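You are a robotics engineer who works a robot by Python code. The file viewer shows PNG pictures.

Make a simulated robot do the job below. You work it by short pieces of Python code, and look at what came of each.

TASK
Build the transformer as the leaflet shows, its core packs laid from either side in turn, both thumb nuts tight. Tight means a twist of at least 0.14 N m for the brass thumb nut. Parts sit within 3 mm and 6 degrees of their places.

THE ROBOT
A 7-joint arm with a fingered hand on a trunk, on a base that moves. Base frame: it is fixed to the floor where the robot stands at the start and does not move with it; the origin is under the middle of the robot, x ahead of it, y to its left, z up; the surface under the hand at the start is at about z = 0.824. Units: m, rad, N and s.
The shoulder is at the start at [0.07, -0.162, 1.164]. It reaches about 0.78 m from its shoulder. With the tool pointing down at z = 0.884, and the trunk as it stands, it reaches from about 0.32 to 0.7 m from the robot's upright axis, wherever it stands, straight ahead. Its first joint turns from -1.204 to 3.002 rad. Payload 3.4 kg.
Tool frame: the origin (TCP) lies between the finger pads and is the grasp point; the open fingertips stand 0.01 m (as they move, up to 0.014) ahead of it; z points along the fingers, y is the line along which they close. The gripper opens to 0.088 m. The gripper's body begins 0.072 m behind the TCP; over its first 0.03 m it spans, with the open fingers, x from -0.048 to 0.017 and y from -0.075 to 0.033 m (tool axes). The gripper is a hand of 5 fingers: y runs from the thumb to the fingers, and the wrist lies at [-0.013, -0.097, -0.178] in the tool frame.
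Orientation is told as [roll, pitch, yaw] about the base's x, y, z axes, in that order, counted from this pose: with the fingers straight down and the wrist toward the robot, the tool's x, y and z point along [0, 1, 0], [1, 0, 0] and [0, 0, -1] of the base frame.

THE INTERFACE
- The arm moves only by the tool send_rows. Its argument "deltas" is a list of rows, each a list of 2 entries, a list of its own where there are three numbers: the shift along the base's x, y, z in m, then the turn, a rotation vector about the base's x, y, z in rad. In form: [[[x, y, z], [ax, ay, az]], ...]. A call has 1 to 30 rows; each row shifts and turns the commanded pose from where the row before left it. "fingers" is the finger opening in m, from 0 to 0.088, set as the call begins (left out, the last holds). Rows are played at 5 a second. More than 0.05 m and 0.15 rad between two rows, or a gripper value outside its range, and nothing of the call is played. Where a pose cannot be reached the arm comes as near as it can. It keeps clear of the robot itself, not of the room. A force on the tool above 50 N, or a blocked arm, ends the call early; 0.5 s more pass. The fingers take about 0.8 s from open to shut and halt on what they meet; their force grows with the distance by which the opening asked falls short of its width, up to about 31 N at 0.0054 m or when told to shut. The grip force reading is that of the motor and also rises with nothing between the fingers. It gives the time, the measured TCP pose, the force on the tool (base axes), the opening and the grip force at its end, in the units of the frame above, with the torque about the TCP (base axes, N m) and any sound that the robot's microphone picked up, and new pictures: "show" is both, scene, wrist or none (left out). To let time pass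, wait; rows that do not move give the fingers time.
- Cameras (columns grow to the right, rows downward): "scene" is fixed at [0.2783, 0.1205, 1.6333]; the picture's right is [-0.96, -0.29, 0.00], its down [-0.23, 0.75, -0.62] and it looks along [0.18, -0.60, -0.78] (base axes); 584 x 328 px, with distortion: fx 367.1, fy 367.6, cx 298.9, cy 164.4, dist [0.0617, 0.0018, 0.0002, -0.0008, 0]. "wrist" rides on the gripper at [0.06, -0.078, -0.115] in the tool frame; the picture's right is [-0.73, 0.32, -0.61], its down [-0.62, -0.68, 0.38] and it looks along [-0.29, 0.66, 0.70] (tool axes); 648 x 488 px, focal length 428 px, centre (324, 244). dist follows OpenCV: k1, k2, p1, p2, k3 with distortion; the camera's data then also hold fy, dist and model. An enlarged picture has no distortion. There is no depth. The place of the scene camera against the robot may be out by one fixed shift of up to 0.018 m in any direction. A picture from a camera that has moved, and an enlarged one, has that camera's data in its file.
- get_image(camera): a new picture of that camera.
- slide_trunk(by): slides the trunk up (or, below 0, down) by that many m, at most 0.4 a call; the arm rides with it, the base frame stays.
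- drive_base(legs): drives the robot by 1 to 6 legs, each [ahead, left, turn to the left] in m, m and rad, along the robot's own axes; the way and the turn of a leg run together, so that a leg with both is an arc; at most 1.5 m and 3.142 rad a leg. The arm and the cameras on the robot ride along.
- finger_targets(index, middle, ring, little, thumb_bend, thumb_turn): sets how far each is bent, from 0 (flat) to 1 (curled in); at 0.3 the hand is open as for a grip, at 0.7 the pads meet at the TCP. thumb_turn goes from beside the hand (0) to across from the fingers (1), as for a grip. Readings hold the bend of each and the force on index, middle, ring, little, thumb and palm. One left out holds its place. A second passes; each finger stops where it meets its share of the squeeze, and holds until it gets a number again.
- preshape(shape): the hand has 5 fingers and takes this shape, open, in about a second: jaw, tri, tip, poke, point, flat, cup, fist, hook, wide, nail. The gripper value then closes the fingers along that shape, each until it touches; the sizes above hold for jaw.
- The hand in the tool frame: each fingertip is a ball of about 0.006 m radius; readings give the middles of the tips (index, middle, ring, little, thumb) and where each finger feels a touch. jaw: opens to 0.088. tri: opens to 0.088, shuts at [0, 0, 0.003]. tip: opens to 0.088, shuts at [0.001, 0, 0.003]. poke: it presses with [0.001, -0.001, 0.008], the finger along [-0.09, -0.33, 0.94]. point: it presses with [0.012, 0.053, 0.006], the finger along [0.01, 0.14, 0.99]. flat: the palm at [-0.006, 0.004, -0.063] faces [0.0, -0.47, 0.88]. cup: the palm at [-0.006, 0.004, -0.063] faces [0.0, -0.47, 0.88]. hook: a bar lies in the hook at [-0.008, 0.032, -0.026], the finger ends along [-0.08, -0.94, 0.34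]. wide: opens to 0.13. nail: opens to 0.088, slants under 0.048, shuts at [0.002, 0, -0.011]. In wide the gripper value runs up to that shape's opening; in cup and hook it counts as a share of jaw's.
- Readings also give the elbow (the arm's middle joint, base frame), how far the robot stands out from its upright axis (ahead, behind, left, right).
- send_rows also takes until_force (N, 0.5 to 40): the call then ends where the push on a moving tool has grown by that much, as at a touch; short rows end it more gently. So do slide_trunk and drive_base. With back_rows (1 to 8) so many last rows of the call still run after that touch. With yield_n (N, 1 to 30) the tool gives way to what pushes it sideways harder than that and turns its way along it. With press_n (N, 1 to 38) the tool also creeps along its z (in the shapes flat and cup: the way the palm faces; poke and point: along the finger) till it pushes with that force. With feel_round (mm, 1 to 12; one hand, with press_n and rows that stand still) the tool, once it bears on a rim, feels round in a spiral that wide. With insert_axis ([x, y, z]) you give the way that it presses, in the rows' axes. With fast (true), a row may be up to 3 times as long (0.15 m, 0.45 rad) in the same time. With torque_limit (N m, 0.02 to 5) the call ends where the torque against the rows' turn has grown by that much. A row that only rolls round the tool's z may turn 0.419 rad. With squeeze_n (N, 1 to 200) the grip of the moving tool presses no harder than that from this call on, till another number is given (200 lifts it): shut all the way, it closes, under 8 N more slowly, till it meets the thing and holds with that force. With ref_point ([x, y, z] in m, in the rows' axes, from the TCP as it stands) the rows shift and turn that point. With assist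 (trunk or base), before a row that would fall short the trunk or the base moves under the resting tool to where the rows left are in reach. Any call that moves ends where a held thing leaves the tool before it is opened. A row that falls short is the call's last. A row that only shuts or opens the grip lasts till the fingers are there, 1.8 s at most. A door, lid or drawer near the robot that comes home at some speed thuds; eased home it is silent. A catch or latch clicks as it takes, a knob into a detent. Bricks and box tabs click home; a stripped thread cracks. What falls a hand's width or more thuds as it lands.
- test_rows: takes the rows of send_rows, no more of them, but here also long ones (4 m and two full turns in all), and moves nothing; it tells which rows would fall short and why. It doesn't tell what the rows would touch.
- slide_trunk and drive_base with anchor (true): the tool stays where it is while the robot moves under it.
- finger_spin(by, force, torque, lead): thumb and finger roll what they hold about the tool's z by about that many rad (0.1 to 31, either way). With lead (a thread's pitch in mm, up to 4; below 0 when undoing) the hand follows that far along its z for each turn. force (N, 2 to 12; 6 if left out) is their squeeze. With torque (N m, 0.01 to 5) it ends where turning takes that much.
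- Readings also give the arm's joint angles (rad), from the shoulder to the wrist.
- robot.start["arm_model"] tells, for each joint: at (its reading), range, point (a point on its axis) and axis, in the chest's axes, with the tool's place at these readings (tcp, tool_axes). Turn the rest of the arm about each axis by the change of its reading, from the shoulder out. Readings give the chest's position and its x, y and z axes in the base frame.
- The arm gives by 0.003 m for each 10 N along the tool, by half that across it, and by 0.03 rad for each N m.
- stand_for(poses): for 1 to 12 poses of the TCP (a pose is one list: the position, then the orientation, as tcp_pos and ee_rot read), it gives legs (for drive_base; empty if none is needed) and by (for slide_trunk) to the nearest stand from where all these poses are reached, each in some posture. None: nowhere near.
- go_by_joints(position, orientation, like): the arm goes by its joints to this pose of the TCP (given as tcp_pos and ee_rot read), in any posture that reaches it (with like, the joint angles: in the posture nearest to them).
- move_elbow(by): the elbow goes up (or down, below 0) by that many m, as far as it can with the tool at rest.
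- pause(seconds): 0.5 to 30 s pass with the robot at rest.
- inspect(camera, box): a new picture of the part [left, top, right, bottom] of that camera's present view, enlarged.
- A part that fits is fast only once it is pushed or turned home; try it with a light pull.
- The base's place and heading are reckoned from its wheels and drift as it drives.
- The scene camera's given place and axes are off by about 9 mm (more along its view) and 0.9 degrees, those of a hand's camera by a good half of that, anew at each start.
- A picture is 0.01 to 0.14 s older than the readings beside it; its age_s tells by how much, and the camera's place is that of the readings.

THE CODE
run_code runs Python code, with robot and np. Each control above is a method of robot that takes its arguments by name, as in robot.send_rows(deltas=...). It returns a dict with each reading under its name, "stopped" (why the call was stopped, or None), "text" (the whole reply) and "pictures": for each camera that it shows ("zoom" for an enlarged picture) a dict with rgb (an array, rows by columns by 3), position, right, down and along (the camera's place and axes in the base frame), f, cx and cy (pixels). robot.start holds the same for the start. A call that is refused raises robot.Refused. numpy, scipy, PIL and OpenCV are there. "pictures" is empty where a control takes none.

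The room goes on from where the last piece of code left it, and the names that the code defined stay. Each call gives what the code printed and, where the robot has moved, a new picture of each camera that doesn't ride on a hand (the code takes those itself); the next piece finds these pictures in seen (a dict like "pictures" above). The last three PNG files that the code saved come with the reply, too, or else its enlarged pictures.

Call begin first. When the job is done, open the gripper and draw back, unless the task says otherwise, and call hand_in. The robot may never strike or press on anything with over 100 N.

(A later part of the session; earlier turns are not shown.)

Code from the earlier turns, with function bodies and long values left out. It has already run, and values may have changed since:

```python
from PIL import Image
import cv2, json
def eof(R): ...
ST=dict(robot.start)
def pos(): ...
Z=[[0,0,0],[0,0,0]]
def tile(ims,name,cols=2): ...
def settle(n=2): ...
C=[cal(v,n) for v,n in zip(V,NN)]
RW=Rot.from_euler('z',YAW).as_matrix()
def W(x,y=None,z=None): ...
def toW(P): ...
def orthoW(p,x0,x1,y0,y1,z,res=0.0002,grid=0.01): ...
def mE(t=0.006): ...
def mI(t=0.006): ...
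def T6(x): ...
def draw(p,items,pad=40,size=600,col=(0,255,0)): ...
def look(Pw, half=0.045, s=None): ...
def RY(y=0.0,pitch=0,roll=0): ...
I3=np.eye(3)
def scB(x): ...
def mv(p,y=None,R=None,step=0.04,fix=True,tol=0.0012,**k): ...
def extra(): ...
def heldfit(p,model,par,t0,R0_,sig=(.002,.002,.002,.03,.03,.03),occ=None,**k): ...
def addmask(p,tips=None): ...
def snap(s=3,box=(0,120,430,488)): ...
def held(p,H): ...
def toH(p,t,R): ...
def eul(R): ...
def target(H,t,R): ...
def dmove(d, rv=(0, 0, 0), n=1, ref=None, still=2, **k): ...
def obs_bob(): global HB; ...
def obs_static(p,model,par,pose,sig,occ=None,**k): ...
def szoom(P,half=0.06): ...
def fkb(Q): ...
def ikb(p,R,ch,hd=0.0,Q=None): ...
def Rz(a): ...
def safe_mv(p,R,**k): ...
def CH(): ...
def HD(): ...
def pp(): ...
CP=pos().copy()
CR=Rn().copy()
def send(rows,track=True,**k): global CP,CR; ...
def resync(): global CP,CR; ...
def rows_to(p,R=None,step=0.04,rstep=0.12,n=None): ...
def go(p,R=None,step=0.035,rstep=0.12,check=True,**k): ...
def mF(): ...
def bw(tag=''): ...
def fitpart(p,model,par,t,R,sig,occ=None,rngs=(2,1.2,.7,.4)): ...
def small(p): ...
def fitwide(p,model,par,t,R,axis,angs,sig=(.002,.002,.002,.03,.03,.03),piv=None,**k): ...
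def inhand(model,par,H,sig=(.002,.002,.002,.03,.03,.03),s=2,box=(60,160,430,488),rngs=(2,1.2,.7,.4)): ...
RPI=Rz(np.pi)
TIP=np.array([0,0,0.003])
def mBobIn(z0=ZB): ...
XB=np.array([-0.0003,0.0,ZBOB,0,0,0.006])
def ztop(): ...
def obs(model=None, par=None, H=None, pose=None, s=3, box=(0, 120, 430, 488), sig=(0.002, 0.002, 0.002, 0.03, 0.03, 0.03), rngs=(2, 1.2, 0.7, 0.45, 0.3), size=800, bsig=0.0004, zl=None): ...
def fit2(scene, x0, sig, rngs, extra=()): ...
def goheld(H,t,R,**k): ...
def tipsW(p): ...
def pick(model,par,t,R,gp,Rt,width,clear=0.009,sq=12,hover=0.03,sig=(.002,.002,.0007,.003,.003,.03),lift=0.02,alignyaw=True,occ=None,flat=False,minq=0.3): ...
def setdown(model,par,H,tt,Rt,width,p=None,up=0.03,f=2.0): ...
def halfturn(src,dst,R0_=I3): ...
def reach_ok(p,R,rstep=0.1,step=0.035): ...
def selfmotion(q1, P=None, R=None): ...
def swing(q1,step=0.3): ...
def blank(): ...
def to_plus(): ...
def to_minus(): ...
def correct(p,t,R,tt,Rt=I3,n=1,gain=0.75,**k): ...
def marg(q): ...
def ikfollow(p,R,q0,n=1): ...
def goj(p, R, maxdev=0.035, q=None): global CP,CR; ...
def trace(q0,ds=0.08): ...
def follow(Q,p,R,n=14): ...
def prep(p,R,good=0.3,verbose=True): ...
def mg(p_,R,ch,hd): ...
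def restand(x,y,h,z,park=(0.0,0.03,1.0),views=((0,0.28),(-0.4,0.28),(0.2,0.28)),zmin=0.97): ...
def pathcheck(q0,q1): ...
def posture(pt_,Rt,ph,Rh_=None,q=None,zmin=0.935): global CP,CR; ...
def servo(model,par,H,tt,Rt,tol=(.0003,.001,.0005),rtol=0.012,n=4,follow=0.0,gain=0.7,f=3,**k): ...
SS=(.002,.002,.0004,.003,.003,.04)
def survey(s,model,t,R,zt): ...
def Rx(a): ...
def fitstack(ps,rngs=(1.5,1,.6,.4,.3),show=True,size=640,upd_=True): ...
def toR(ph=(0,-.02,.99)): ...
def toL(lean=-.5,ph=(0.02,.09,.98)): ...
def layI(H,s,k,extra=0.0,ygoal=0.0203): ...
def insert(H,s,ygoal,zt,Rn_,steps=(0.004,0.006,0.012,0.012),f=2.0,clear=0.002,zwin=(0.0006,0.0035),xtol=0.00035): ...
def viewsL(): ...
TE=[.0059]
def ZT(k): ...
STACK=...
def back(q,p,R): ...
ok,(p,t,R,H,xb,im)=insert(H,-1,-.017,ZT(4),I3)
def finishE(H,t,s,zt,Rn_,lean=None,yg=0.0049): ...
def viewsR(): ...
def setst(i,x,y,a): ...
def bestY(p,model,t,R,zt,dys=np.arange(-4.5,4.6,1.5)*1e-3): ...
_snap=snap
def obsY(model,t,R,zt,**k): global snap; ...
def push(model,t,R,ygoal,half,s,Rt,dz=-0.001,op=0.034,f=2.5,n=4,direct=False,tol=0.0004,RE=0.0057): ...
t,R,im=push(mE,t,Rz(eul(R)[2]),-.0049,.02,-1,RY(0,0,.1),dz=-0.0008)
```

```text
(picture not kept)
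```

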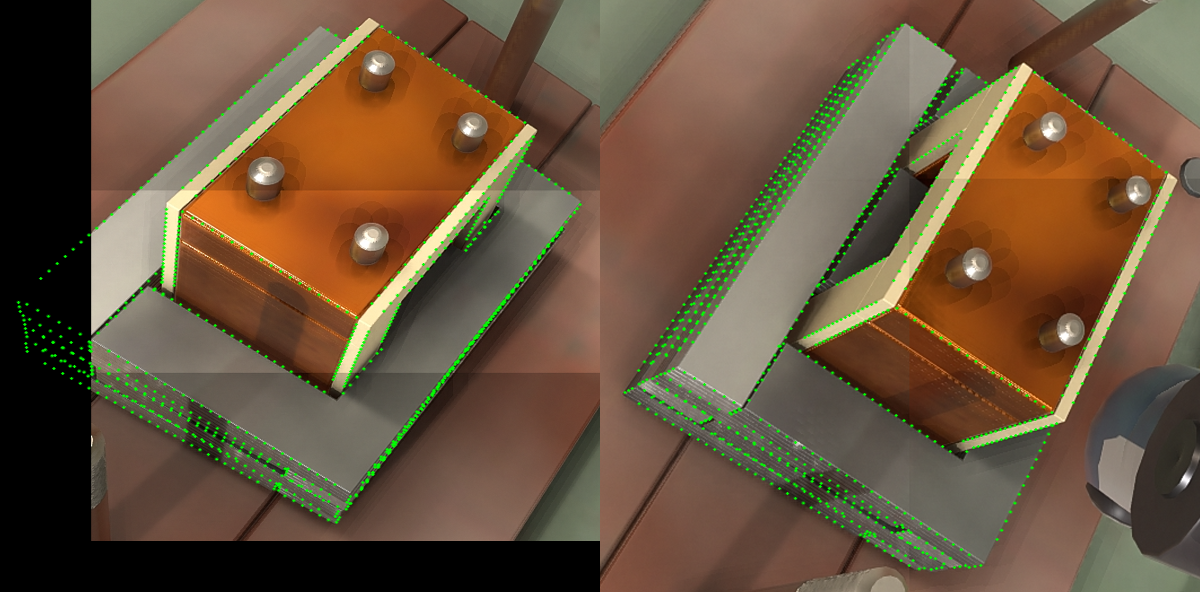

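```python
blank()
def flatpick(t,R,Rt,press=6,sq=10):
    t=np.array(t,float); gp=np.array([0,0,.001]); y0=eul(R)[2]; sig=(.002,.002,.0005,.003,.003,.03)
    aim=lambda: t+R@gp-RW.T@Rt@TIP
    send([Z]*3,fingers=0.066); go(aim()+[0,0,.03],Rt)
    p=snap(2,(0,120,430,488)); t,R,q,im=fitpart(p,mI,TE,t,R,sig,rngs=(3,2,1.2,.7,.4)); print('seen',np.round(t*1000,1),eul(R),q); assert q[0][0]>0.5*q[0][1]
    Rt=Rz(eul(R)[2]-y0)@Rt
    go(aim()+[0,0,.003],Rt,step=0.008,until_force=3); settle(1)
    for k in range(4):
        p=snap(2,(0,120,430,488)); t,R,q,im=fitpart(p,mI,TE,t,R,sig); tp=tipsW(p); d=t-tp.mean(0); print('tips-top',np.round((tp-t)*1000,1).tolist()); d[2]=0
        if np.abs(d).max()<0.0006 or k==3: break
        dmove(d*0.7,until_force=3); settle(1)
    dmove([0,0,-0.006],n=6,until_force=1.5); settle(1); bw('touch')
    send([Z]*8,press_n=press); bw('pressed')
    p=snap(2,(0,120,430,488)); t,R,q,im=fitpart(p,mI,TE,t,R,sig); print('tips-top',np.round((tipsW(p)-t)*1000,1).tolist(),q)
    send([Z]*8,fingers=0.0,squeeze_n=sq,press_n=press); bw('shut')
    p=snap(2,(0,120,430,488)); t,R,q,im=fitpart(p,mI,TE,t,R,sig); print('tips-top',np.round((tipsW(p)-t)*1000,1).tolist(),q)
    H=toH(p,t,R)
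    dmove([0,0,.008],n=4,still=3); bw('lifted')
    p,t,R,H,im=inhand(mI,TE,H); print('tips-top',np.round((tipsW(p)-t)*1000,1).tolist())
    return p,t,R,H,im
go([-.01,-.07,.95],RY(0,0,.1)); go([-.038,-.087,.90],RY(0.03,0,.1)); print(ST['joint angles'])
p,t,R,H,im=flatpick([-.0396,-.0873,.8305],Rz(.029),RY(0.029,-0.015,.1))
tile([im,szoom(pos(),0.03)],'b.png',2)
```

```text
[0.188, 2.253, -1.581, 1.466, -2.412, -0.677, -1.616]
seen [-39.4 -87.5 829.8] [ 0.0003 -0.      0.0301] [(103, 111)]
tips-top [[38.4, 0.8, 3.2], [-41.1, -0.5, 1.9]]
tips-top [[39.1, 0.9, 3.6], [-40.5, -0.4, 2.3]]
tips-top [[39.2, 1.1, 4.5], [-40.4, -0.2, 3.2]]
tips-top [[40.2, 1.5, 4.6], [-39.4, 0.2, 3.4]]
touch W [-37.3 -88.2 833. ] [ 0.098 -0.01   0.026] F [0.2 0.  1.4] w 0.0672 g 0.0  touch: [-, -, -, -, [-0.0054, -0.0434, 0.0096]]
pressed W [-37.3 -87.9 833.3] [ 0.098 -0.011  0.033] F [0.3 0.  5.1] w 0.0636 g 0.0  touch: [-, -, -, -, [-0.0044, -0.0431, 0.0083]]
tips-top [[39.8, 0.7, 0.0], [-38.9, -2.0, 0.7]] [(99, 111)]
shut W [-37.2 -87.8 832.4] [ 0.1   -0.01   0.035] F [-1.7  0.3  6.4] w 0.0529 g 10.3  touch: [[0.0006, 0.0255, 0.0041], -, -, -, [-0.0015, -0.0366, 0.0046]]
tips-top [[29.0, 0.9, -0.3], [-38.7, -1.6, 0.5]] [(86, 111)]
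lifted W [-37.2 -89.1 839.2] [ 0.1   -0.01   0.035] F [-0.1  0.2  0.2] w 0.0405 g 10.0  touch: [[-0.0046, 0.0278, 0.0084], -, -, -, [-0.0038, -0.0319, 0.0094]]
in hand [-1.3 -0.   6.7] at [-37.9 -88.8 832.9] [-0.0216 -0.0139  0.0208] [(49, 111)]
tips-top [[25.5, 1.6, 3.2], [-29.7, 0.2, 3.6]]
at 837 s; pictures: scene, z.png, b.png
```

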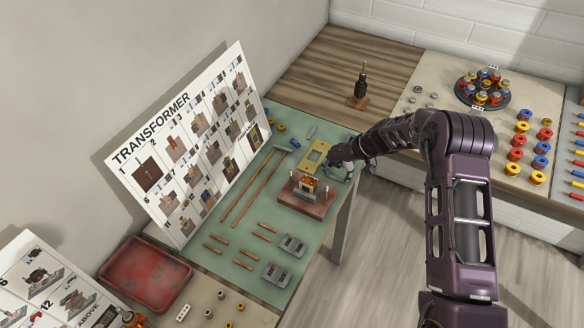

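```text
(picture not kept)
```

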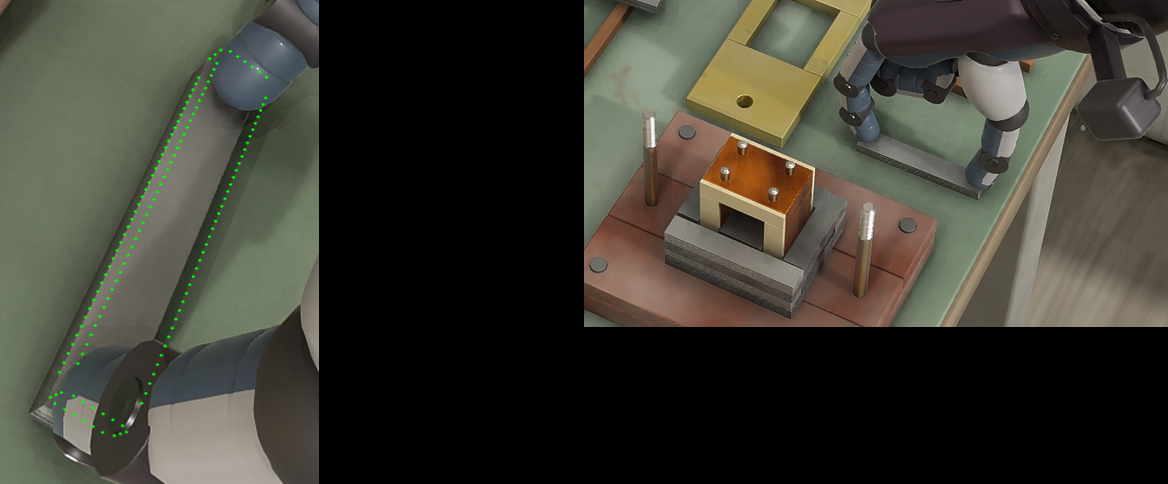

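```python
blank()
p=snap(3); t0_,R0_=held(p,H)
o=[fitwide(p,mI,TE,t0_+[dx,0,dz],R0_,(1,0,0),[-.4,-.2,0,.2,.4],sig=(.003,.002,.002,.08,.04,.04),rngs=(3,2,1.2,.7,.4)) for dx in(0,-.003) for dz in(0,-.002)]
t,R,q,im=max(o,key=lambda a:a[2][0][0]); print(np.round(t*1000,1),eul(R),q); H=toH(p,t,R); print(np.round(H[0]*1000,1)); bw(); print(ST['fingertips'])
tile([im,orthoW(C[13],-0.08,0.0,-0.26,-0.12,0.831,0.00025,0.01) if False else szoom(pos(),0.02)],'b.png',2)
```

```text
[-39.  -89.4 826.4] [-0.3063 -0.0041  0.0177] [(88, 112)]
[-2.4 -1.3 13.1]
 W [-37.2 -89.1 839.2] [ 0.1   -0.01   0.035] F [-0.1  0.2  0.2] w 0.0405 g 10.0  touch: [[-0.0046, 0.0278, 0.0084], -, -, -, [-0.0038, -0.0319, 0.0094]]
[[-0.0003, 0.0255, 0.0038], [-0.0071, -0.002, -0.0489], [-0.0214, -0.003, -0.0545], [-0.0307, -0.0055, -0.0599], [0.0003, -0.0297, 0.0029]]
at 837 s; pictures: z.png, b.png
```

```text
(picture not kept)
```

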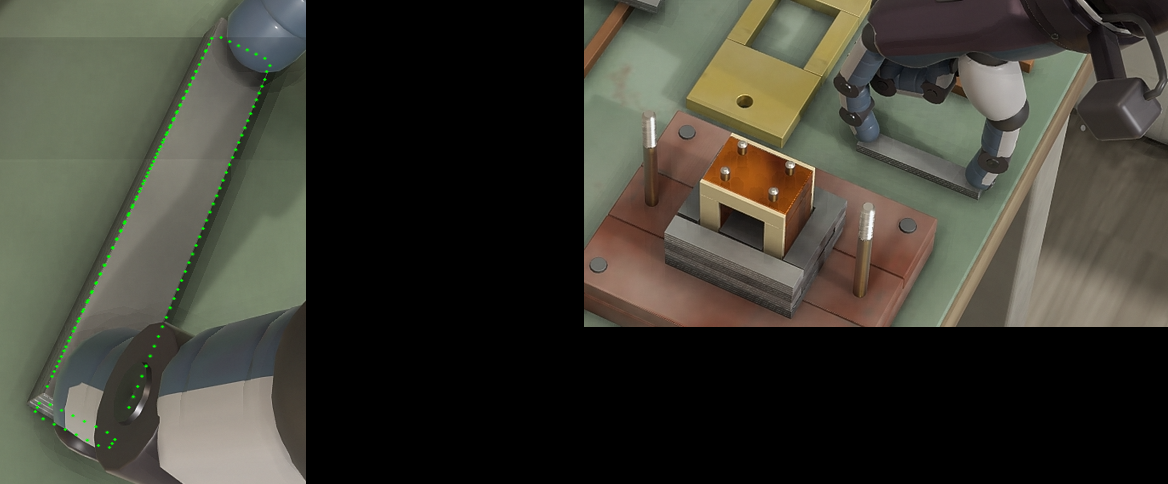

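```python
blank()
dmove([0,0,.010],n=5,still=4); bw()
p=snap(3); t0_=p['tW']+p['RWt']@[-.001,-.002,.0075]
o=[fitwide(p,mI,TE,t0_+[dx,0,dz],Rz(.03),(1,0,0),[-.2,0,.2],sig=(.002,.002,.001,.08,.04,.04),rngs=(2,1.2,.7,.4)) for dx in(0.001,-.001) for dz in(0.001,-.001)]
t,R,q,im=max(o,key=lambda a:a[2][0][0]); print(np.round(t*1000,1),eul(R),q); H=toH(p,t,R); print(np.round(H[0]*1000,1))
tile([im,szoom(pos(),0.02)],'b.png',2)
Image.fromarray(orthoW(C[13],-0.08,0.0,-0.26,-0.12,0.831,0.0003,0.01)).save('c.png')
```

```text
W [-37.2 -89.  849.4] [ 0.1   -0.01   0.035] F [ 0.1  0.1 -0.4] w 0.0403 g 9.9  touch: [[-0.005, 0.0273, 0.008], -, -, -, [-0.0045, -0.0319, 0.0095]]
[-39.7 -88.1 839.4] [-0.3059  0.0134  0.0133] [(72, 112)]
[-0.9 -2.4  9.8]
at 839 s; pictures: scene, z.png, b.png, c.png
```

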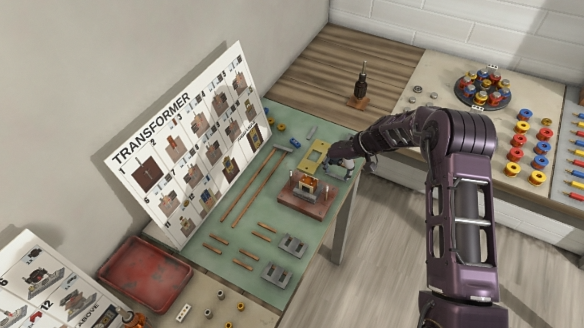

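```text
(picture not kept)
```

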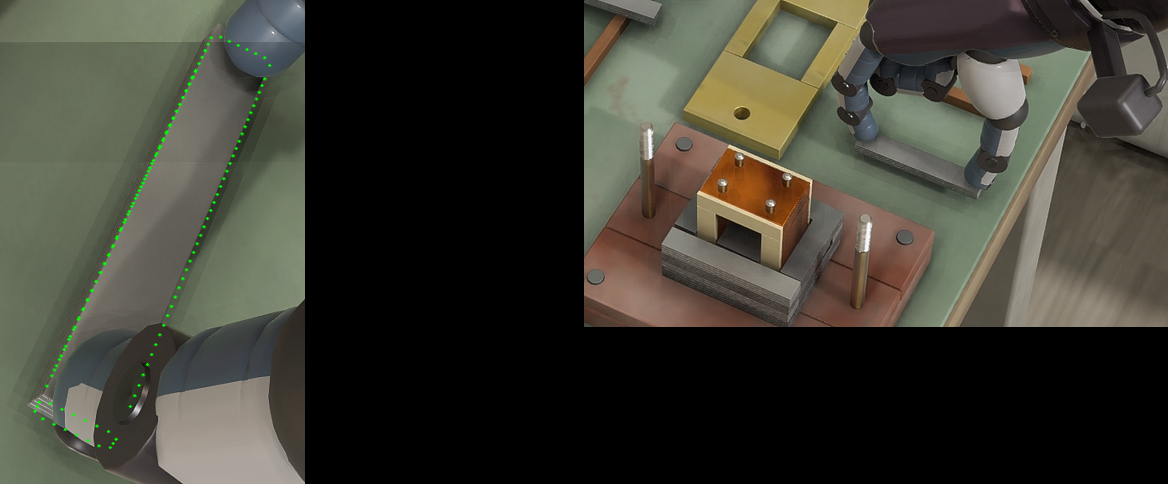

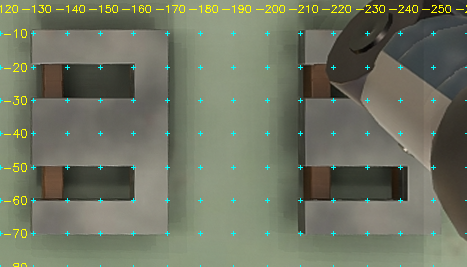

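```python
blank()
o=[fitpart(p,mI,TE,p['tW']+p['RWt']@[dx,-.002,dz],Rx(a)@Rz(.02),(.001,.001,.001,.03,.02,.02),rngs=(1.5,1,.7,.4)) for dx in(-0.001,0.001) for dz in(0.0065,0.008,.0095) for a in(-.1,0,.1)]
o.sort(key=lambda a:-a[2][0][0])
for t,R,q,im in o[:4]: print(np.round(toH(p,t,R)[0]*1000,1),eul(R),q)
t,R,q,im=o[0]; H=toH(p,t,R)
a=look(t,0.036); b=np.clip((np.asarray(a['rgb']).astype(float)-50)*2.5,0,255)
tile([im,b],'b.png',2)
```

```text
[-0.9 -2.1  9.9] [-0.11    0.0016  0.0158] [(82, 111)]
[-0.4 -2.5  8.8] [-0.108   0.0029  0.0158] [(82, 111)]
[ 1.2 -2.7  5.4] [ 0.0551 -0.0092  0.0188] [(78, 111)]
[ 0.7 -3.2  6.7] [ 0.0522 -0.0099  0.0193] [(74, 111)]
at 839 s; pictures: z.png, b.png
```

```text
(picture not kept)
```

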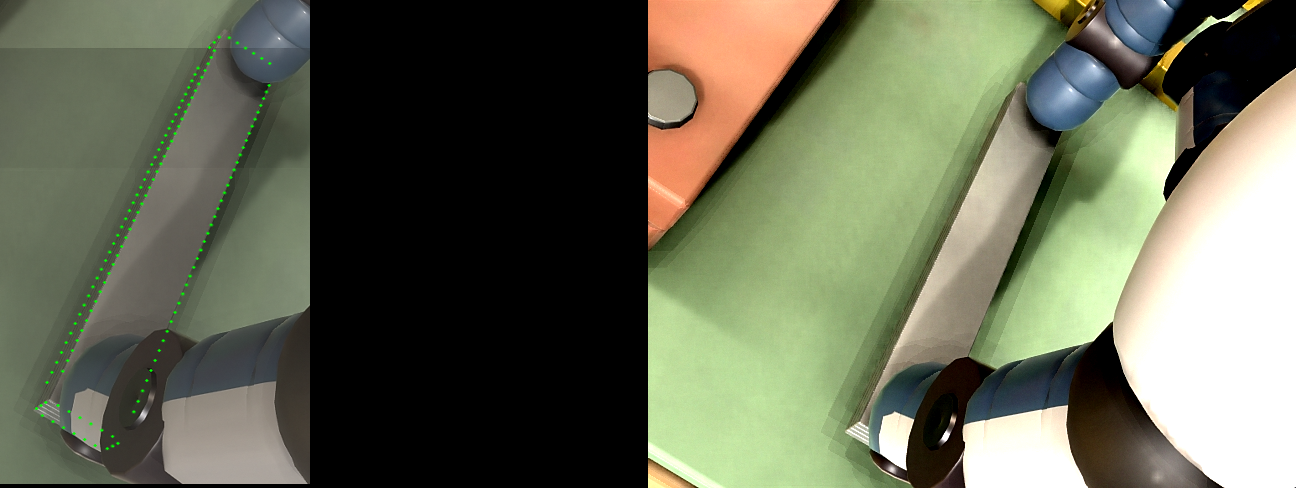

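```python
blank()
H=(np.array([-.0002,-.0024,.008]),p['RWt'].T@Rz(.018))
print(reach_ok([-.038,-.149,.84],RY(-.9,0,.1)))
goheld(H,[-.039,-.10,.850],Rz(.018),step=0.008); goheld(H,[-.038,-.149,.850],Rz(-.9),step=0.008,rstep=0.06); bw(); print(ST['joint angles'])
p=snap(2,(0,120,430,488)); t,R=held(p,H); im=draw(p,[(*mI(*TE),t,R)],size=500,pad=90)
r=dmove([0,0,-0.016],n=10,until_force=1.5); settle(1); bw('down '+str(bool(r['stopped'])))
send([Z]*5,fingers=0.068); dmove([0,0,.025],n=3)
p=snap(2,(0,120,430,488)); t,R,q,im2=fitpart(p,mI,TE,[-.038,-.149,.8368],Rz(-.9),(.003,.003,.0007,.003,.003,.05),rngs=(4,3,2,1.2,.7,.4)); print(np.round(t*1000,1),eul(R),q)
tile([im,im2],'b.png',2)
```

```text
(True, 'every row is in reach')
 W [ -37.  -152.1  857.2] [ 0.102 -0.012 -0.89 ] F [-0.1  0.5 -0.2] w 0.0403 g 9.7  touch: [[-0.0054, 0.027, 0.0094], -, -, -, [-0.0044, -0.0321, 0.0086]]
[0.168, 2.183, -1.527, 1.546, -1.948, 0.007, -1.354]
down True W [ -36.5 -150.5  846.7] [ 0.102 -0.012 -0.89 ] F [-0.2  0.5  1.7] w 0.0001 g 9.5 
[ -36.9 -149.5  836.6] [ 0.0007  0.0001 -0.7848] [(77, 111)]
at 851 s; pictures: scene, z.png, b.png
```

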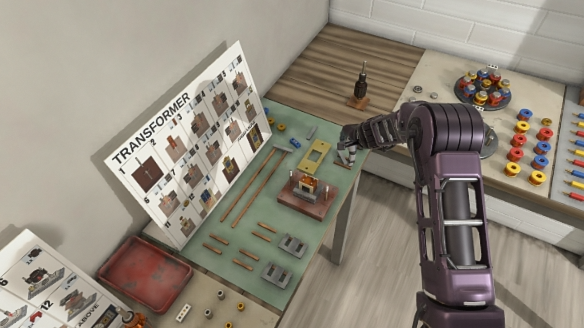

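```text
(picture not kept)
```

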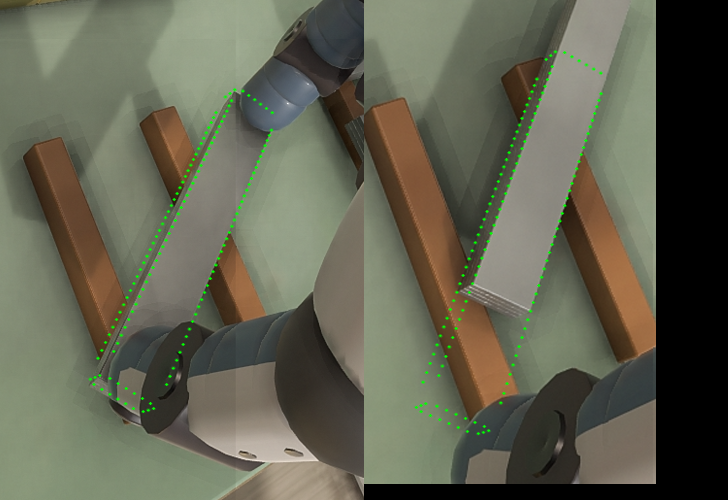

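```python
blank()
ax=R[:,0]
o=[fitpart(p,mI,TE,t+ax*d,R,(.002,.002,.0007,.003,.03,.03),rngs=(2,1.2,.7,.4)) for d in np.arange(.012,.024,.002)]
t,R,q,im2=max(o,key=lambda a:a[2][0][0]); print(np.round(t*1000,1),eul(R),q)
tile([small(p),im2],'b.png',2)
```

```text
[ -24.7 -161.7  836.4] [ 0.01   -0.0094 -0.7818] [(106, 111)]
at 851 s; pictures: z.png, b.png
```

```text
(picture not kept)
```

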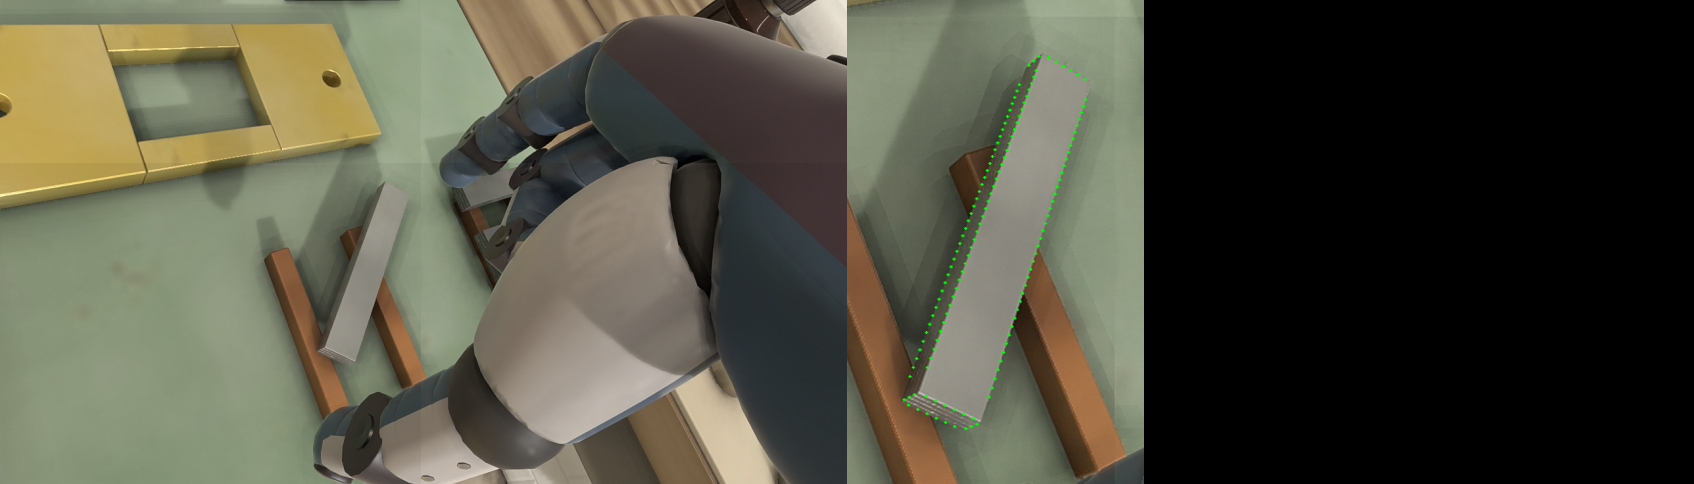

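```python
blank()
a_=eul(R)[2]; Rt=RY(a_,0,.1); ax=Rz(a_)[:,0]; t[2]=.8366
send([Z]*4,fingers=0.084); iy=np.array(ST['fingertips'][0]); print(iy)
goal=t+ax*(.03+.0066+.004)+[0,0,-.002]; tp=goal-RW.T@Rt@iy
go(tp+[0,0,.02],Rt); go(tp,Rt,step=0.005,until_force=2); settle(1); bw()
dmove(-ax*0.0205,n=10,until_force=2); settle(1); bw()
dmove(ax*0.005+[0,0,0.002]); dmove([0,0,.025],n=3)
p=snap(2,(0,120,430,488))
o=[fitpart(p,mI,TE,t-ax*d,Rz(a_+da),(.002,.002,.0007,.003,.003,.05),rngs=(3,2,1.2,.7,.4)) for d in np.arange(.010,.020,.003) for da in(-.15,0,.15)]
t,R,q,im2=max(o,key=lambda a:a[2][0][0]); print(np.round(t*1000,1),eul(R),q)
tile([im2],'b.png',1)
```

```text
[0.0003 0.0463 0.0036]
 W [ -28.3 -159.1  839. ] [ 0.096 -0.002 -0.782] F [ 0.1 -0.5 -0.3] w 0.079 g 0.0 
 W [ -43.2 -143.6  837.9] [ 0.096 -0.002 -0.782] F [-0.3  0.6 -0.6] w 0.0791 g 0.0 
[ -36.  -148.8  836.3] [ 0.001  -0.0008 -0.8201] [(104, 111)]
at 859 s; pictures: scene, z.png, b.png
```

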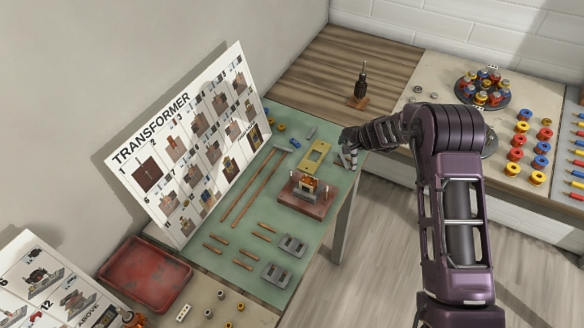

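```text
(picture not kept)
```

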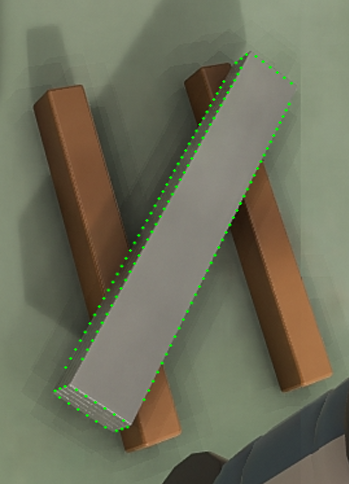

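```python
blank()
a_=eul(R)[2]
p,t,R,H,im=pick(mI,TE,t,Rz(a_),[0,0,-.0026],RY(a_,0,0.1),0.06,clear=0.007,sq=10,lift=0.025); print(ST['joint angles'])
assert ST['grip_width']>0.052
goheld(H,[-.03,-.13,.90],Rz(-.4),step=0.015,rstep=0.08); goheld(H,[0,-.06,.90],I3,step=0.02,rstep=0.08); print(ST['joint angles'])
p,t,R,H,im=inhand(mI,TE,H)
t,R,ims=layI(H,-1,5,ygoal=0.0200); tile(ims,'b.png',2)
```

```text
seen [ -35.4 -149.7  836.4] [ 0.0008 -0.0009 -0.8202] [(98, 111)]
off [-0.6  0.5 -2. ] [(95, 111)]
off [ 1.   0.3 -0.6] [(98, 111)]
off [ 0.6 -0.3 -0.2] [(94, 111)]
shut W [ -35.9 -148.7  837.4] [ 0.097 -0.003 -0.815] F [-0.1  0.1  0.2] w 0.0561 g 9.3  touch: [[0.0007, 0.0293, 0.0032], -, -, -, [-0.0005, -0.0301, 0.003]]
lifted W [ -35. -149.  862.] [ 0.097 -0.004 -0.815] F [ 0.1 -0.   0.1] w 0.0561 g 10.4  touch: [[-0.0007, 0.0292, 0.0037], -, -, -, [0.0, -0.0312, 0.0025]]
[0.0, 0.0325, 0.0041] [-0.0004, -0.0351, 0.0027]
in hand [-0.1 -0.2  0.9] at [ -35.7 -148.9  860.9] [ 0.0111  0.0075 -0.8163] [(85, 111)]
[0.04, 2.192, -1.52, 1.527, -1.899, -0.134, -1.386]
[-0.009, 2.265, -1.424, 1.501, -2.255, -0.618, -1.635]
in hand [ 0.4 -0.5  0.2] at [ -0.8 -60.2 901.3] [-0.0252  0.003  -0.002 ] [(87, 111)]
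[0.028, 2.279, -1.377, 1.628, -2.217, -0.506, -1.693]
cam [-0.5 -0.3 -0. ] bob [-0.76 -0.42] -0.003 [(217, 266), (189, 197), (83, 86)] part [ -1.35 -27.44 888.93] [ 0.0002  0.0018 -0.0041]
cam [0.2 0.6 0.3] bob [-0.65 -0.4 ] -0.004 [(216, 281), (182, 183), (42, 43)] part [ -1.25 -21.64 883.1 ] [ 0.0051  0.0003 -0.0002]
cam [-0.3 -0.1 -0.2] bob [-0.73 -0.42] -0.004 [(209, 277), (181, 182), (38, 41)] part [ -1.06 -20.56 882.67] [ 0.0052  0.0002 -0.0005]
 W [ -0.7 -20.9 883. ] [ 0.109 -0.008 -0.002] F [-0.  -0.5  0.2] w 0.0561 g 10.4  touch: [[0.0001, 0.029, 0.0041], -, -, -, [0.0004, -0.0309, 0.0024]]
down W [ -0.1 -22.6 877.5] [ 0.109 -0.008 -0.002] F [-0.   0.3  0.4] w 0.0578 g 10.1  touch: [[-0.0003, 0.0296, 0.0038], -, -, -, [0.0007, -0.0309, 0.0029]]
cam [0.2 0.8 0.6] bob [-0.74 -0.42] -0.004 [(206, 265), (178, 179), (33, 33)] part [ -0.76 -20.58 877.8 ] [ 0.0072 -0.0038 -0.0163]
cam [ 0.2 -0.1 -0.5] bob [-0.65 -0.36] -0.004 [(268, 327), (156, 157), (53, 58)] part [ -1.37 -19.96 878.61] [-0.      0.0002 -0.022 ]
at 883 s; pictures: scene, z.png, b.png
```

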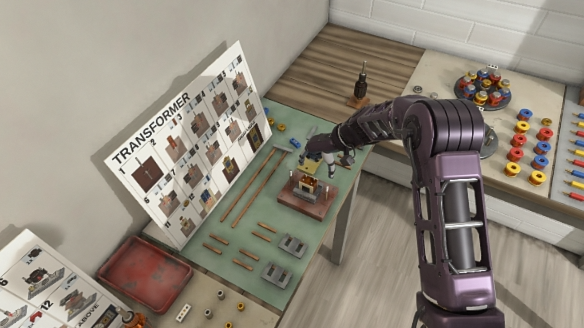

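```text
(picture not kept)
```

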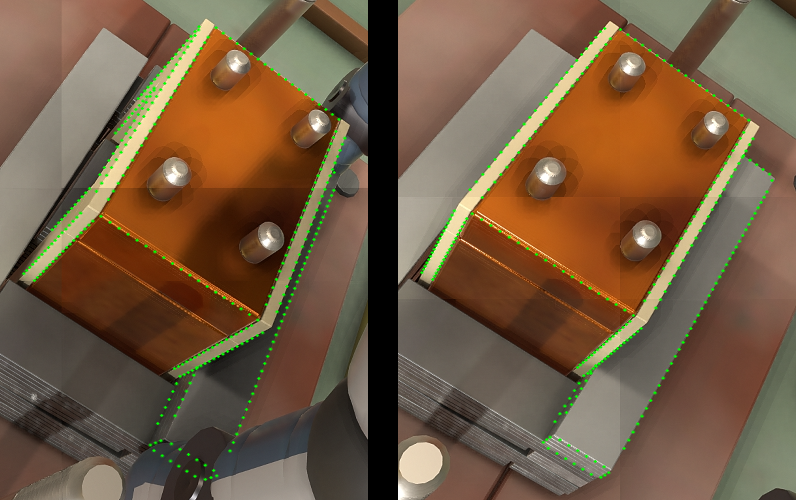

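```python
blank()
STACK.append((*mI(*TE),np.array([t[0],t[1],ZT(5)]),Rz(eul(R)[2])))
go([0,-.03,1.0],RY(0,0,.1))
for P_ in ([-.0344,.146,.838],[-.0345,.225,.838]):
    for l in(-.35,-.2,0): q,m=ikb(W(P_),RY(-.02,0,l),CH(),HD()); print(P_,l,np.round(q,2),round(m,2))
```

```text
[-0.0344, 0.146, 0.838] -0.35 [ 0.1   2.09 -0.82  2.41 -2.6   1.01 -1.45] 0.1
[-0.0344, 0.146, 0.838] -0.2 [ 0.39  2.08 -1.05  2.38 -2.57  0.86 -1.53] 0.13
[-0.0344, 0.146, 0.838] 0 [ 0.64  2.11 -1.27  2.32 -2.5   0.61 -1.61] 0.2
[-0.0345, 0.225, 0.838] -0.35 [-0.43  2.18 -0.24  2.47 -2.47  1.18 -1.21] 0.04
[-0.0345, 0.225, 0.838] -0.2 [-0.05  1.96 -0.48  2.47 -2.48  1.15 -1.4 ] 0.04
[-0.0345, 0.225, 0.838] 0 [ 0.23  2.   -0.81  2.45 -2.55  0.87 -1.34] 0.07
at 884 s; pictures: scene, z.png
```

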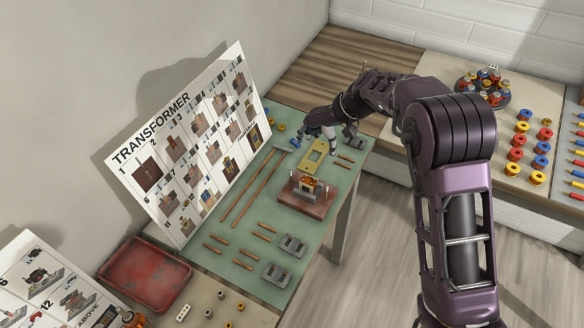

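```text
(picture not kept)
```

```python
blank()
Rt=RY(-.043,0,-.35)
ok=posture([-.0344,.146,.838],Rt,[0.0,.12,1.0]); assert ok
print(reach_ok([-.0344,.146,.838],Rt))
go([-.03,.146,.92],Rt); print(ST['joint angles'])
p,t,R,H,im=pick(mE,TE,[-.0344,.141,.8372],Rz(np.pi-.043),[0,-.005,-.0025],Rt,0.06,sq=12,lift=0.025); print(ST['joint angles'])
goheld(H,[-.02,.12,.90],RPI,step=0.02); p,t,R,H,im=inhand(mE,TE,H)
goheld(H,[0,.065,.895],RPI,step=0.025); goheld(H,[0,.043,ZT(5)+.005],RPI,step=0.012); print(ST['joint angles'])
p,t,R,H,xb,im=servo(mE,TE,H,[0,.0365,ZT(5)+.002],RPI,tol=(.0005,.001,.001),rtol=0.015,n=3,follow=1,zl=ZT(4)); bw()
ok,(p,t,R,H,xb,im)=insert(H,1,.016,ZT(5),RPI); bw(); print(ok)
tile([cv2.resize(im,None,fx=.75,fy=.75)],'b.png',1)
```

```text
posture [ 0.05  2.1  -0.79  2.41 -2.59  1.02 -1.42] hover [ 0.3   2.48 -0.67  2.2  -1.79  0.75 -2.11] zmin 0.969 leaf 0.132 dev 0.059 elbow 1.3
  -> [0.347, 2.449, -0.653, 2.208, -1.787, 0.815, -2.133] None
(True, 'every row is in reach')
[0.415, 2.204, -0.761, 2.429, -2.192, 1.052, -1.794]
seen [-32.8 141.2 837.2] [-0.001   0.002   3.1014] [(226, 244)]
off [-0.7  0.1 -2.7] [(181, 244)]
off [-1.4 -0.2 -0.5] [(168, 244)]
off [ 0.5 -0.3  0.3] [(172, 244)]
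shut W [-33.7 147.4 837.2] [-0.35  -0.001 -0.04 ] F [-0.2 -0.1  0. ] w 0.0554 g 12.1  touch: [[-0.0007, 0.0295, 0.004], -, -, -, [-0.0006, -0.031, 0.0031]]
lifted W [-33.5 147.9 862. ] [-0.35  -0.001 -0.04 ] F [ 0.  0. -1.] w 0.0554 g 12.0  touch: [[0.0, 0.0293, 0.0036], -, -, -, [-0.0007, -0.0319, 0.0032]]
[-0.0004, 0.0322, 0.004] [0.0, -0.0354, 0.0032]
in hand [-6.2 -0.2  3.4] at [-33.9 140.1 861.1] [-0.0423  0.0077  3.1042] [(155, 242)]
[0.365, 2.046, -0.878, 2.44, -2.443, 1.127, -1.649]
in hand [-6.1 -0.2  3.3] at [-19.1 119.6 900.6] [-0.0057 -0.0018  3.1379] [(157, 242)]
[0.428, 2.208, -1.072, 2.161, -2.365, 0.724, -1.923]
cam [-0.1  0.4  0.1] bob [-0.56 -0.51] -0.004 [(32, 42), (16, 29), (153, 154)] part [ -0.85  43.26 884.79] [ 0.0004 -0.0077  3.137 ]
cam [ 1.1  0.  -0.7] bob [-0.51 -0.45] -0.004 [(39, 48), (9, 18), (153, 154)] part [ -0.13  37.36 881.67] [ 0.0022 -0.0094  3.1351]
 W [ -0.5  44.5 882.1] [-0.4    0.007 -0.005] F [-0.2 -0.  -0.7] w 0.0546 g 12.0  touch: [[-0.0003, 0.029, 0.0027], -, -, -, [0.0, -0.0298, 0.0019]]
cam [ 1.1  0.  -0.7] bob [-0.55 -0.54] -0.004 [(39, 48), (8, 18), (153, 154)] part [ -0.12  37.34 881.66] [ 0.0024 -0.0094  3.1351]
cam [0.5 0.1 0. ] bob [-0.32 -0.49] -0.002 [(29, 57), (3, 8), (153, 154)] part [ -0.08  33.56 880.74] [ 0.0007 -0.0106  3.1363]
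cam [0.2 0.2 0. ] bob [-0.39 -0.46] -0.003 [(53, 72), (6, 9), (149, 152)] part [ -0.36  26.88 881.32] [ 0.0017 -0.0097  3.1347]
cam [0.3 0.2 0.9] bob [-0.37 -0.43] -0.004 [(57, 81), (20, 20), (122, 122)] part [  0.53  16.5  881.51] [ 0.     -0.0117  3.1322]
 W [  1.6  22.7 880.5] [-0.4    0.007 -0.005] F [-1.1 -0.1 -0.7] w 0.0542 g 11.8  touch: [[0.0, 0.0292, 0.0025], -, -, -, [0.0001, -0.031, 0.0026]]
True
at 909 s; pictures: scene, z.png, b.png
```

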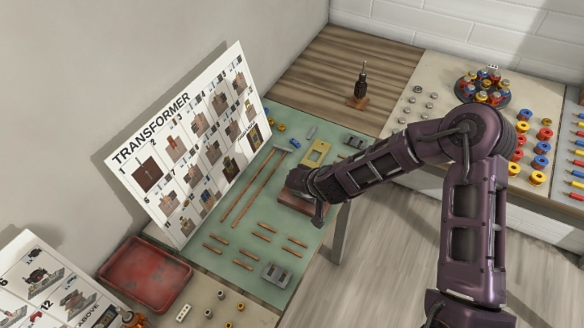

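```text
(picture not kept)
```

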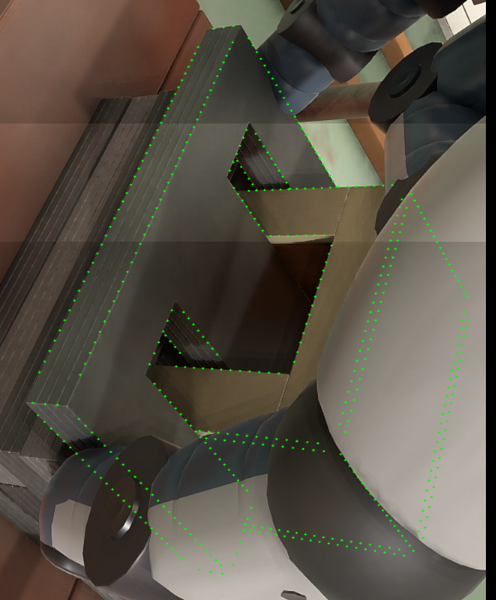

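```python
blank()
dmove([-0.0006,0,0])
t,R,im=finishE(H,t,1,ZT(5),RPI,lean=-0.45,yg=0.0051)
STACK.append((*mE(*TE),np.array([t[0],t[1],ZT(5)]),R))
tile(fitstack(viewsL(),size=600,rngs=(1.2,.8,.5,.3)),'b.png',2)
```

```text
down W [  0.7  22.7 878.2] [-0.4    0.005 -0.005] F [-0.6  0.2 -0. ] w 0.0541 g 12.5  touch: [[0.0001, 0.0288, 0.0028], -, -, -, [-0.0001, -0.0316, 0.0019]]
cam [-0.3 -0.1  0.3] bob [-0.45 -0.55] -0.004 [(40, 50), (26, 31), (94, 101)] part [ -0.05  17.05 879.  ] [ 0.0005 -0.0008  3.1341]
   tips z [-0.3, -1.0] gap 4.5 need 12.0
cam [ 0.  -0.2  0.3] bob [-0.42 -0.53] -0.003 [(43, 66), (0, 1), (88, 98)] part [ -0.21   6.55 879.  ] [ 0.0007 -0.0014 -3.1328]
   tips z [-0.9, -1.6] gap 0.7 need 1.4
cam [ 0.1 -0.1  0.8] bob [-0.63 -0.7 ] -0.003 [(53, 74), (6, 6), (77, 89)] part [  0.05   2.22 878.93] [-0.0011  0.0013  3.1313]
   tips z [0.3, -0.1] gap 1.7 need -2.9
bobbin [ -0.6  -0.6 839.9  -1.5   0.8  -0.1] thickness 5.9
E [ -0.3   5.8 855.1] -3.141 [(97, 106), (96, 105)]
I [ -0.1 -20.  855.1] 0.008 [(8, 8), (6, 8)]
E [ -0.5  -5.  861.1] -0.02 [(36, 44), (36, 44)]
I [ -0.1  20.3 861.1] -0.009 [(55, 68), (46, 59)]
I [ -0.7 -20.  867.2] 0.004 [(9, 9), (9, 9)]
E [ -0.1   5.7 867.2] -3.134 [(57, 90), (61, 90)]
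I [ -0.4  20.5 873.2] 0.008 [(76, 78), (73, 78)]
E [ -0.8  -5.  873.2] -0.015 [(36, 40), (34, 41)]
I [ -1.5 -21.7 879.3] -0.01 [(17, 18), (21, 29)]
E [ -0.4   2.8 879.3] -3.141 [(81, 137), (68, 132)]
at 925 s; pictures: scene, z.png, b.png
```

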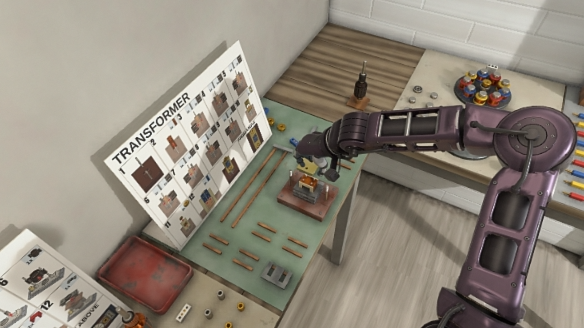

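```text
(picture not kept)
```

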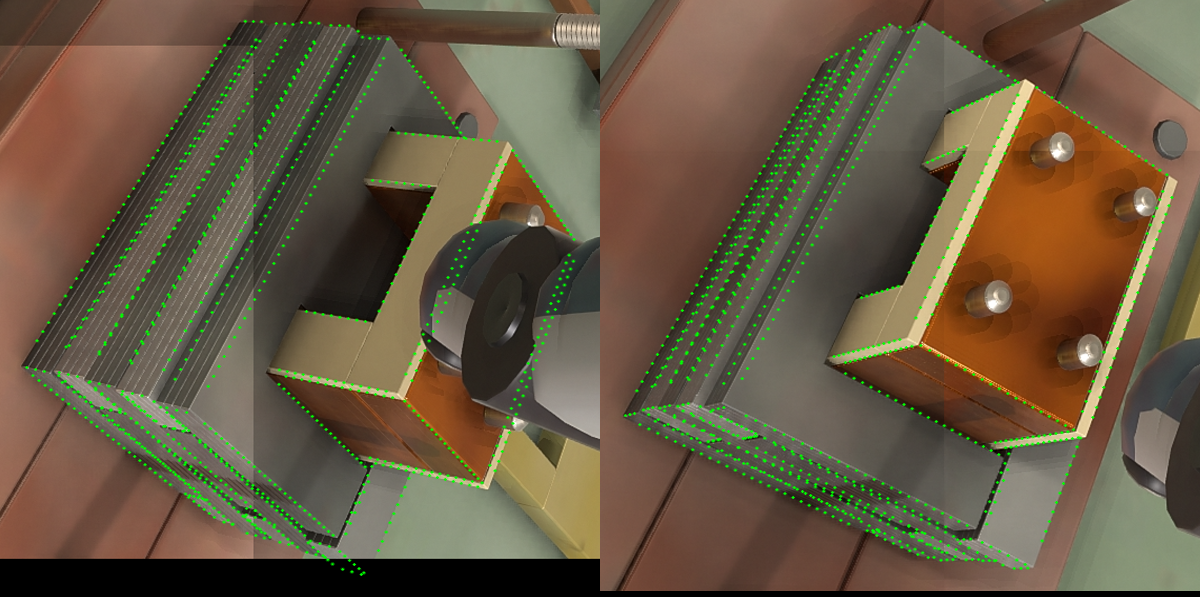

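```python
blank()
setst(9,-.0003,.0038,np.pi)
toR()
go([-.005,-.07,.945],RY(0,0,.1))
I5_=STACK.pop(8)
p,t,R,_,xb,im=obsY(mI,[-.0014,-.0215,ZT(5)],Rz(-.01),ZT(5)); t[2]=ZT(5)
t,R,im2=push(mI,t,Rz(eul(R)[2]),-.0202,.005,-1,RY(0,0,.1),dz=-0.0008,tol=0.0005)
STACK.insert(8,(*mI(*TE),np.array([t[0],t[1],ZT(5)]),R)); setst(9,-.0003,t[1]+.025,np.pi)
tile(fitstack(viewsR(),size=600,rngs=(1.2,.8,.5,.3)),'b.png',2)
```

```text
posture [ 0.04  2.22 -1.38  1.6  -2.22 -0.48 -1.71] hover [-0.07  2.5  -1.38  1.59 -2.33 -0.72 -1.43] zmin 0.977 leaf 0.148 dev 0.072 elbow 1.24
  -> [-0.077, 2.519, -1.381, 1.599, -2.32, -0.728, -1.436] None
cam [0.3 0.6 0.2] bob [-0.68 -0.69] 0.001 [(258, 319), (172, 176), (112, 113)] part [ -1.42 -22.01 878.71] [-0.0002 -0.0008  0.0013]
cam [-0.7  0.3  0.1] bob [-0.79 -0.5 ] 0.0 [(199, 249), (145, 145), (53, 58)] part [ -1.32 -21.77 878.62] [ 0.     -0.0002 -0.0009]
   tips z [-1.2, -1.5] gap 5.3 need 1.6
cam [1.1 0.1 0.1] bob [-0.82 -0.45] 0.001 [(203, 255), (163, 164), (46, 48)] part [ -1.13 -21.63 878.55] [ 0.0002  0.0008 -0.0021]
   tips z [-1.0, -1.3] gap 0.4 need 1.4
cam [-0.2  0.1  0.2] bob [-0.76 -0.52] -0.0 [(188, 253), (176, 176), (42, 44)] part [ -1.43 -19.93 878.6 ] [ 0.0002 -0.0001 -0.004 ]
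   tips z [-0.6, -0.9] gap 0.2 need -0.3
bobbin [ -0.6  -0.7 840.1  -1.9   0.5   1.3] thickness 5.81
E [ -0.3   5.8 855. ] -3.139 [(26, 32), (90, 106)]
I [ -0.1 -19.6 855. ] -0.004 [(59, 61), (7, 9)]
E [ -0.4  -4.8 860.9] -0.011 [(78, 85), (30, 40)]
I [ -0.1  20.3 860.9] -0.009 [(0, 0), (54, 64)]
I [ -0.9 -19.9 866.9] -0.005 [(69, 70), (10, 14)]
E [ -0.1   5.5 866.9] -3.134 [(16, 17), (64, 90)]
I [ -0.3  20.4 872.9] 0.008 [(0, 0), (70, 76)]
E [ -0.7  -5.  872.9] -0.008 [(93, 100), (31, 39)]
I [ -1.5 -20.1 878.8] -0.005 [(111, 112), (49, 49)]
E [ -0.4   4.9 878.8] 3.136 [(86, 98), (132, 143)]
at 940 s; pictures: scene, z.png, b.png
```

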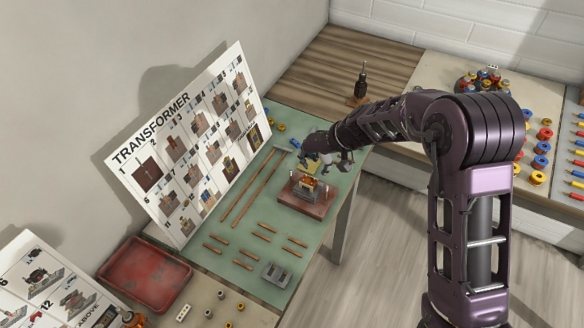

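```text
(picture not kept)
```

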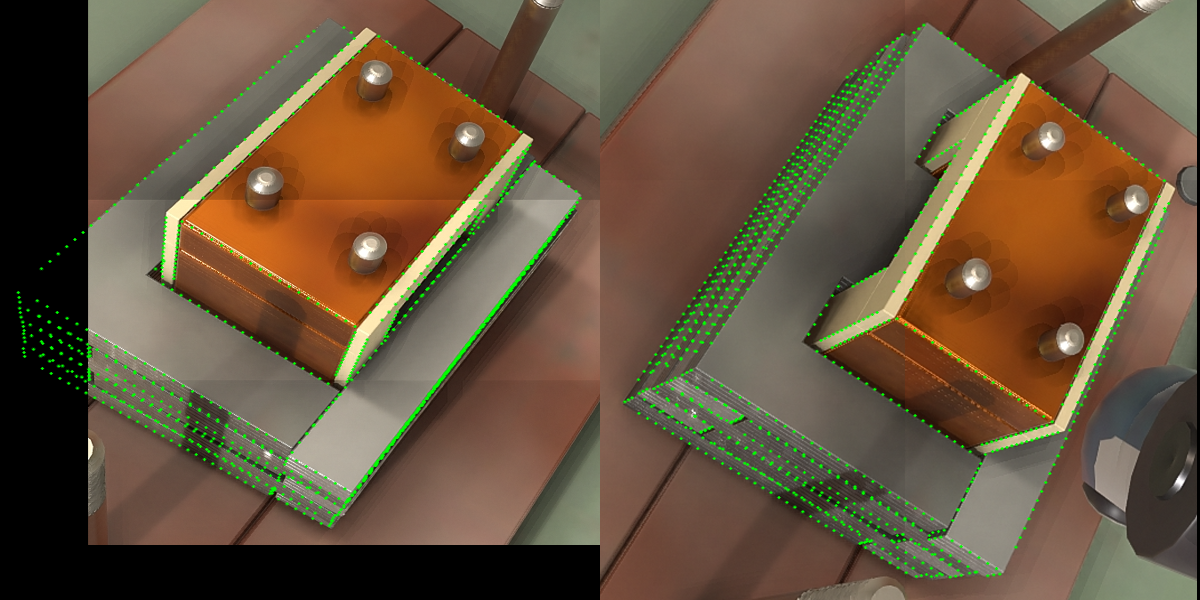

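```python
blank()
K={'I7':((.091,-.208,.825),RY(0)),'S+':((-.038,-.149,.835),RY(.4)),'Sre':((-.038,-.149,.838),RY(-1.17,0,-.25)),'L.25':((0,.02,.886),RY(0,0,-.25)),'R':((0,-.03,.886),RY(0,0,.1)),'I5':((.138,-.11,.84),RY(0.05,0,.05)),'E7':((-.038,-.235,.84),RY(0,0,.1))}
print(list(K))
for x_,y_,hd in [(0.0,0.0,.35),(0.0,-0.04,.35),(0.0,-0.08,.35),(0.0,-0.04,.15),(-0.03,-0.05,.35),(0.0,-0.1,.15)]:
    for dz in (-0.10,-0.03):
        ch=np.array([x_,y_,1.163+dz]); print(x_,y_,hd,dz,[mg(p_,R,ch,hd) for p_,R in K.values()])
```

```text
['I7', 'S+', 'Sre', 'L.25', 'R', 'I5', 'E7']
0.0 0.0 0.35 -0.1 [0.63, 0.42, 0.43, 0.2, 0.31, 0.49, 0.55]
0.0 0.0 0.35 -0.03 [0.41, 0.6, 0.54, 0.23, 0.42, 0.43, 0.6]
0.0 -0.04 0.35 -0.1 [0.55, 0.34, 0.39, 0.1, 0.35, 0.44, 0.47]
0.0 -0.04 0.35 -0.03 [0.68, 0.53, 0.51, 0.14, 0.38, 0.58, 0.62]
0.0 -0.08 0.35 -0.1 [0.5, 0.29, 0.36, 0.02, 0.22, 0.41, 0.38]
0.0 -0.08 0.35 -0.03 [0.68, 0.48, 0.46, 0.06, 0.26, 0.61, 0.54]
0.0 -0.04 0.15 -0.1 [0.45, 0.38, 0.37, 0.15, 0.36, 0.31, 0.45]
0.0 -0.04 0.15 -0.03 [0.25, 0.57, 0.43, 0.19, 0.39, 0.19, 0.61]
-0.03 -0.05 0.35 -0.1 [0.55, 0.37, 0.4, 0.18, 0.4, 0.42, 0.45]
-0.03 -0.05 0.35 -0.03 [0.51, 0.55, 0.51, 0.22, 0.43, 0.38, 0.62]
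0.0 -0.1 0.15 -0.1 [0.42, 0.36, 0.3, 0.06, 0.19, 0.39, 0.37]
0.0 -0.1 0.15 -0.03 [0.51, 0.56, 0.35, 0.1, 0.22, 0.41, 0.57]
at 940 s; pictures: z.png
```

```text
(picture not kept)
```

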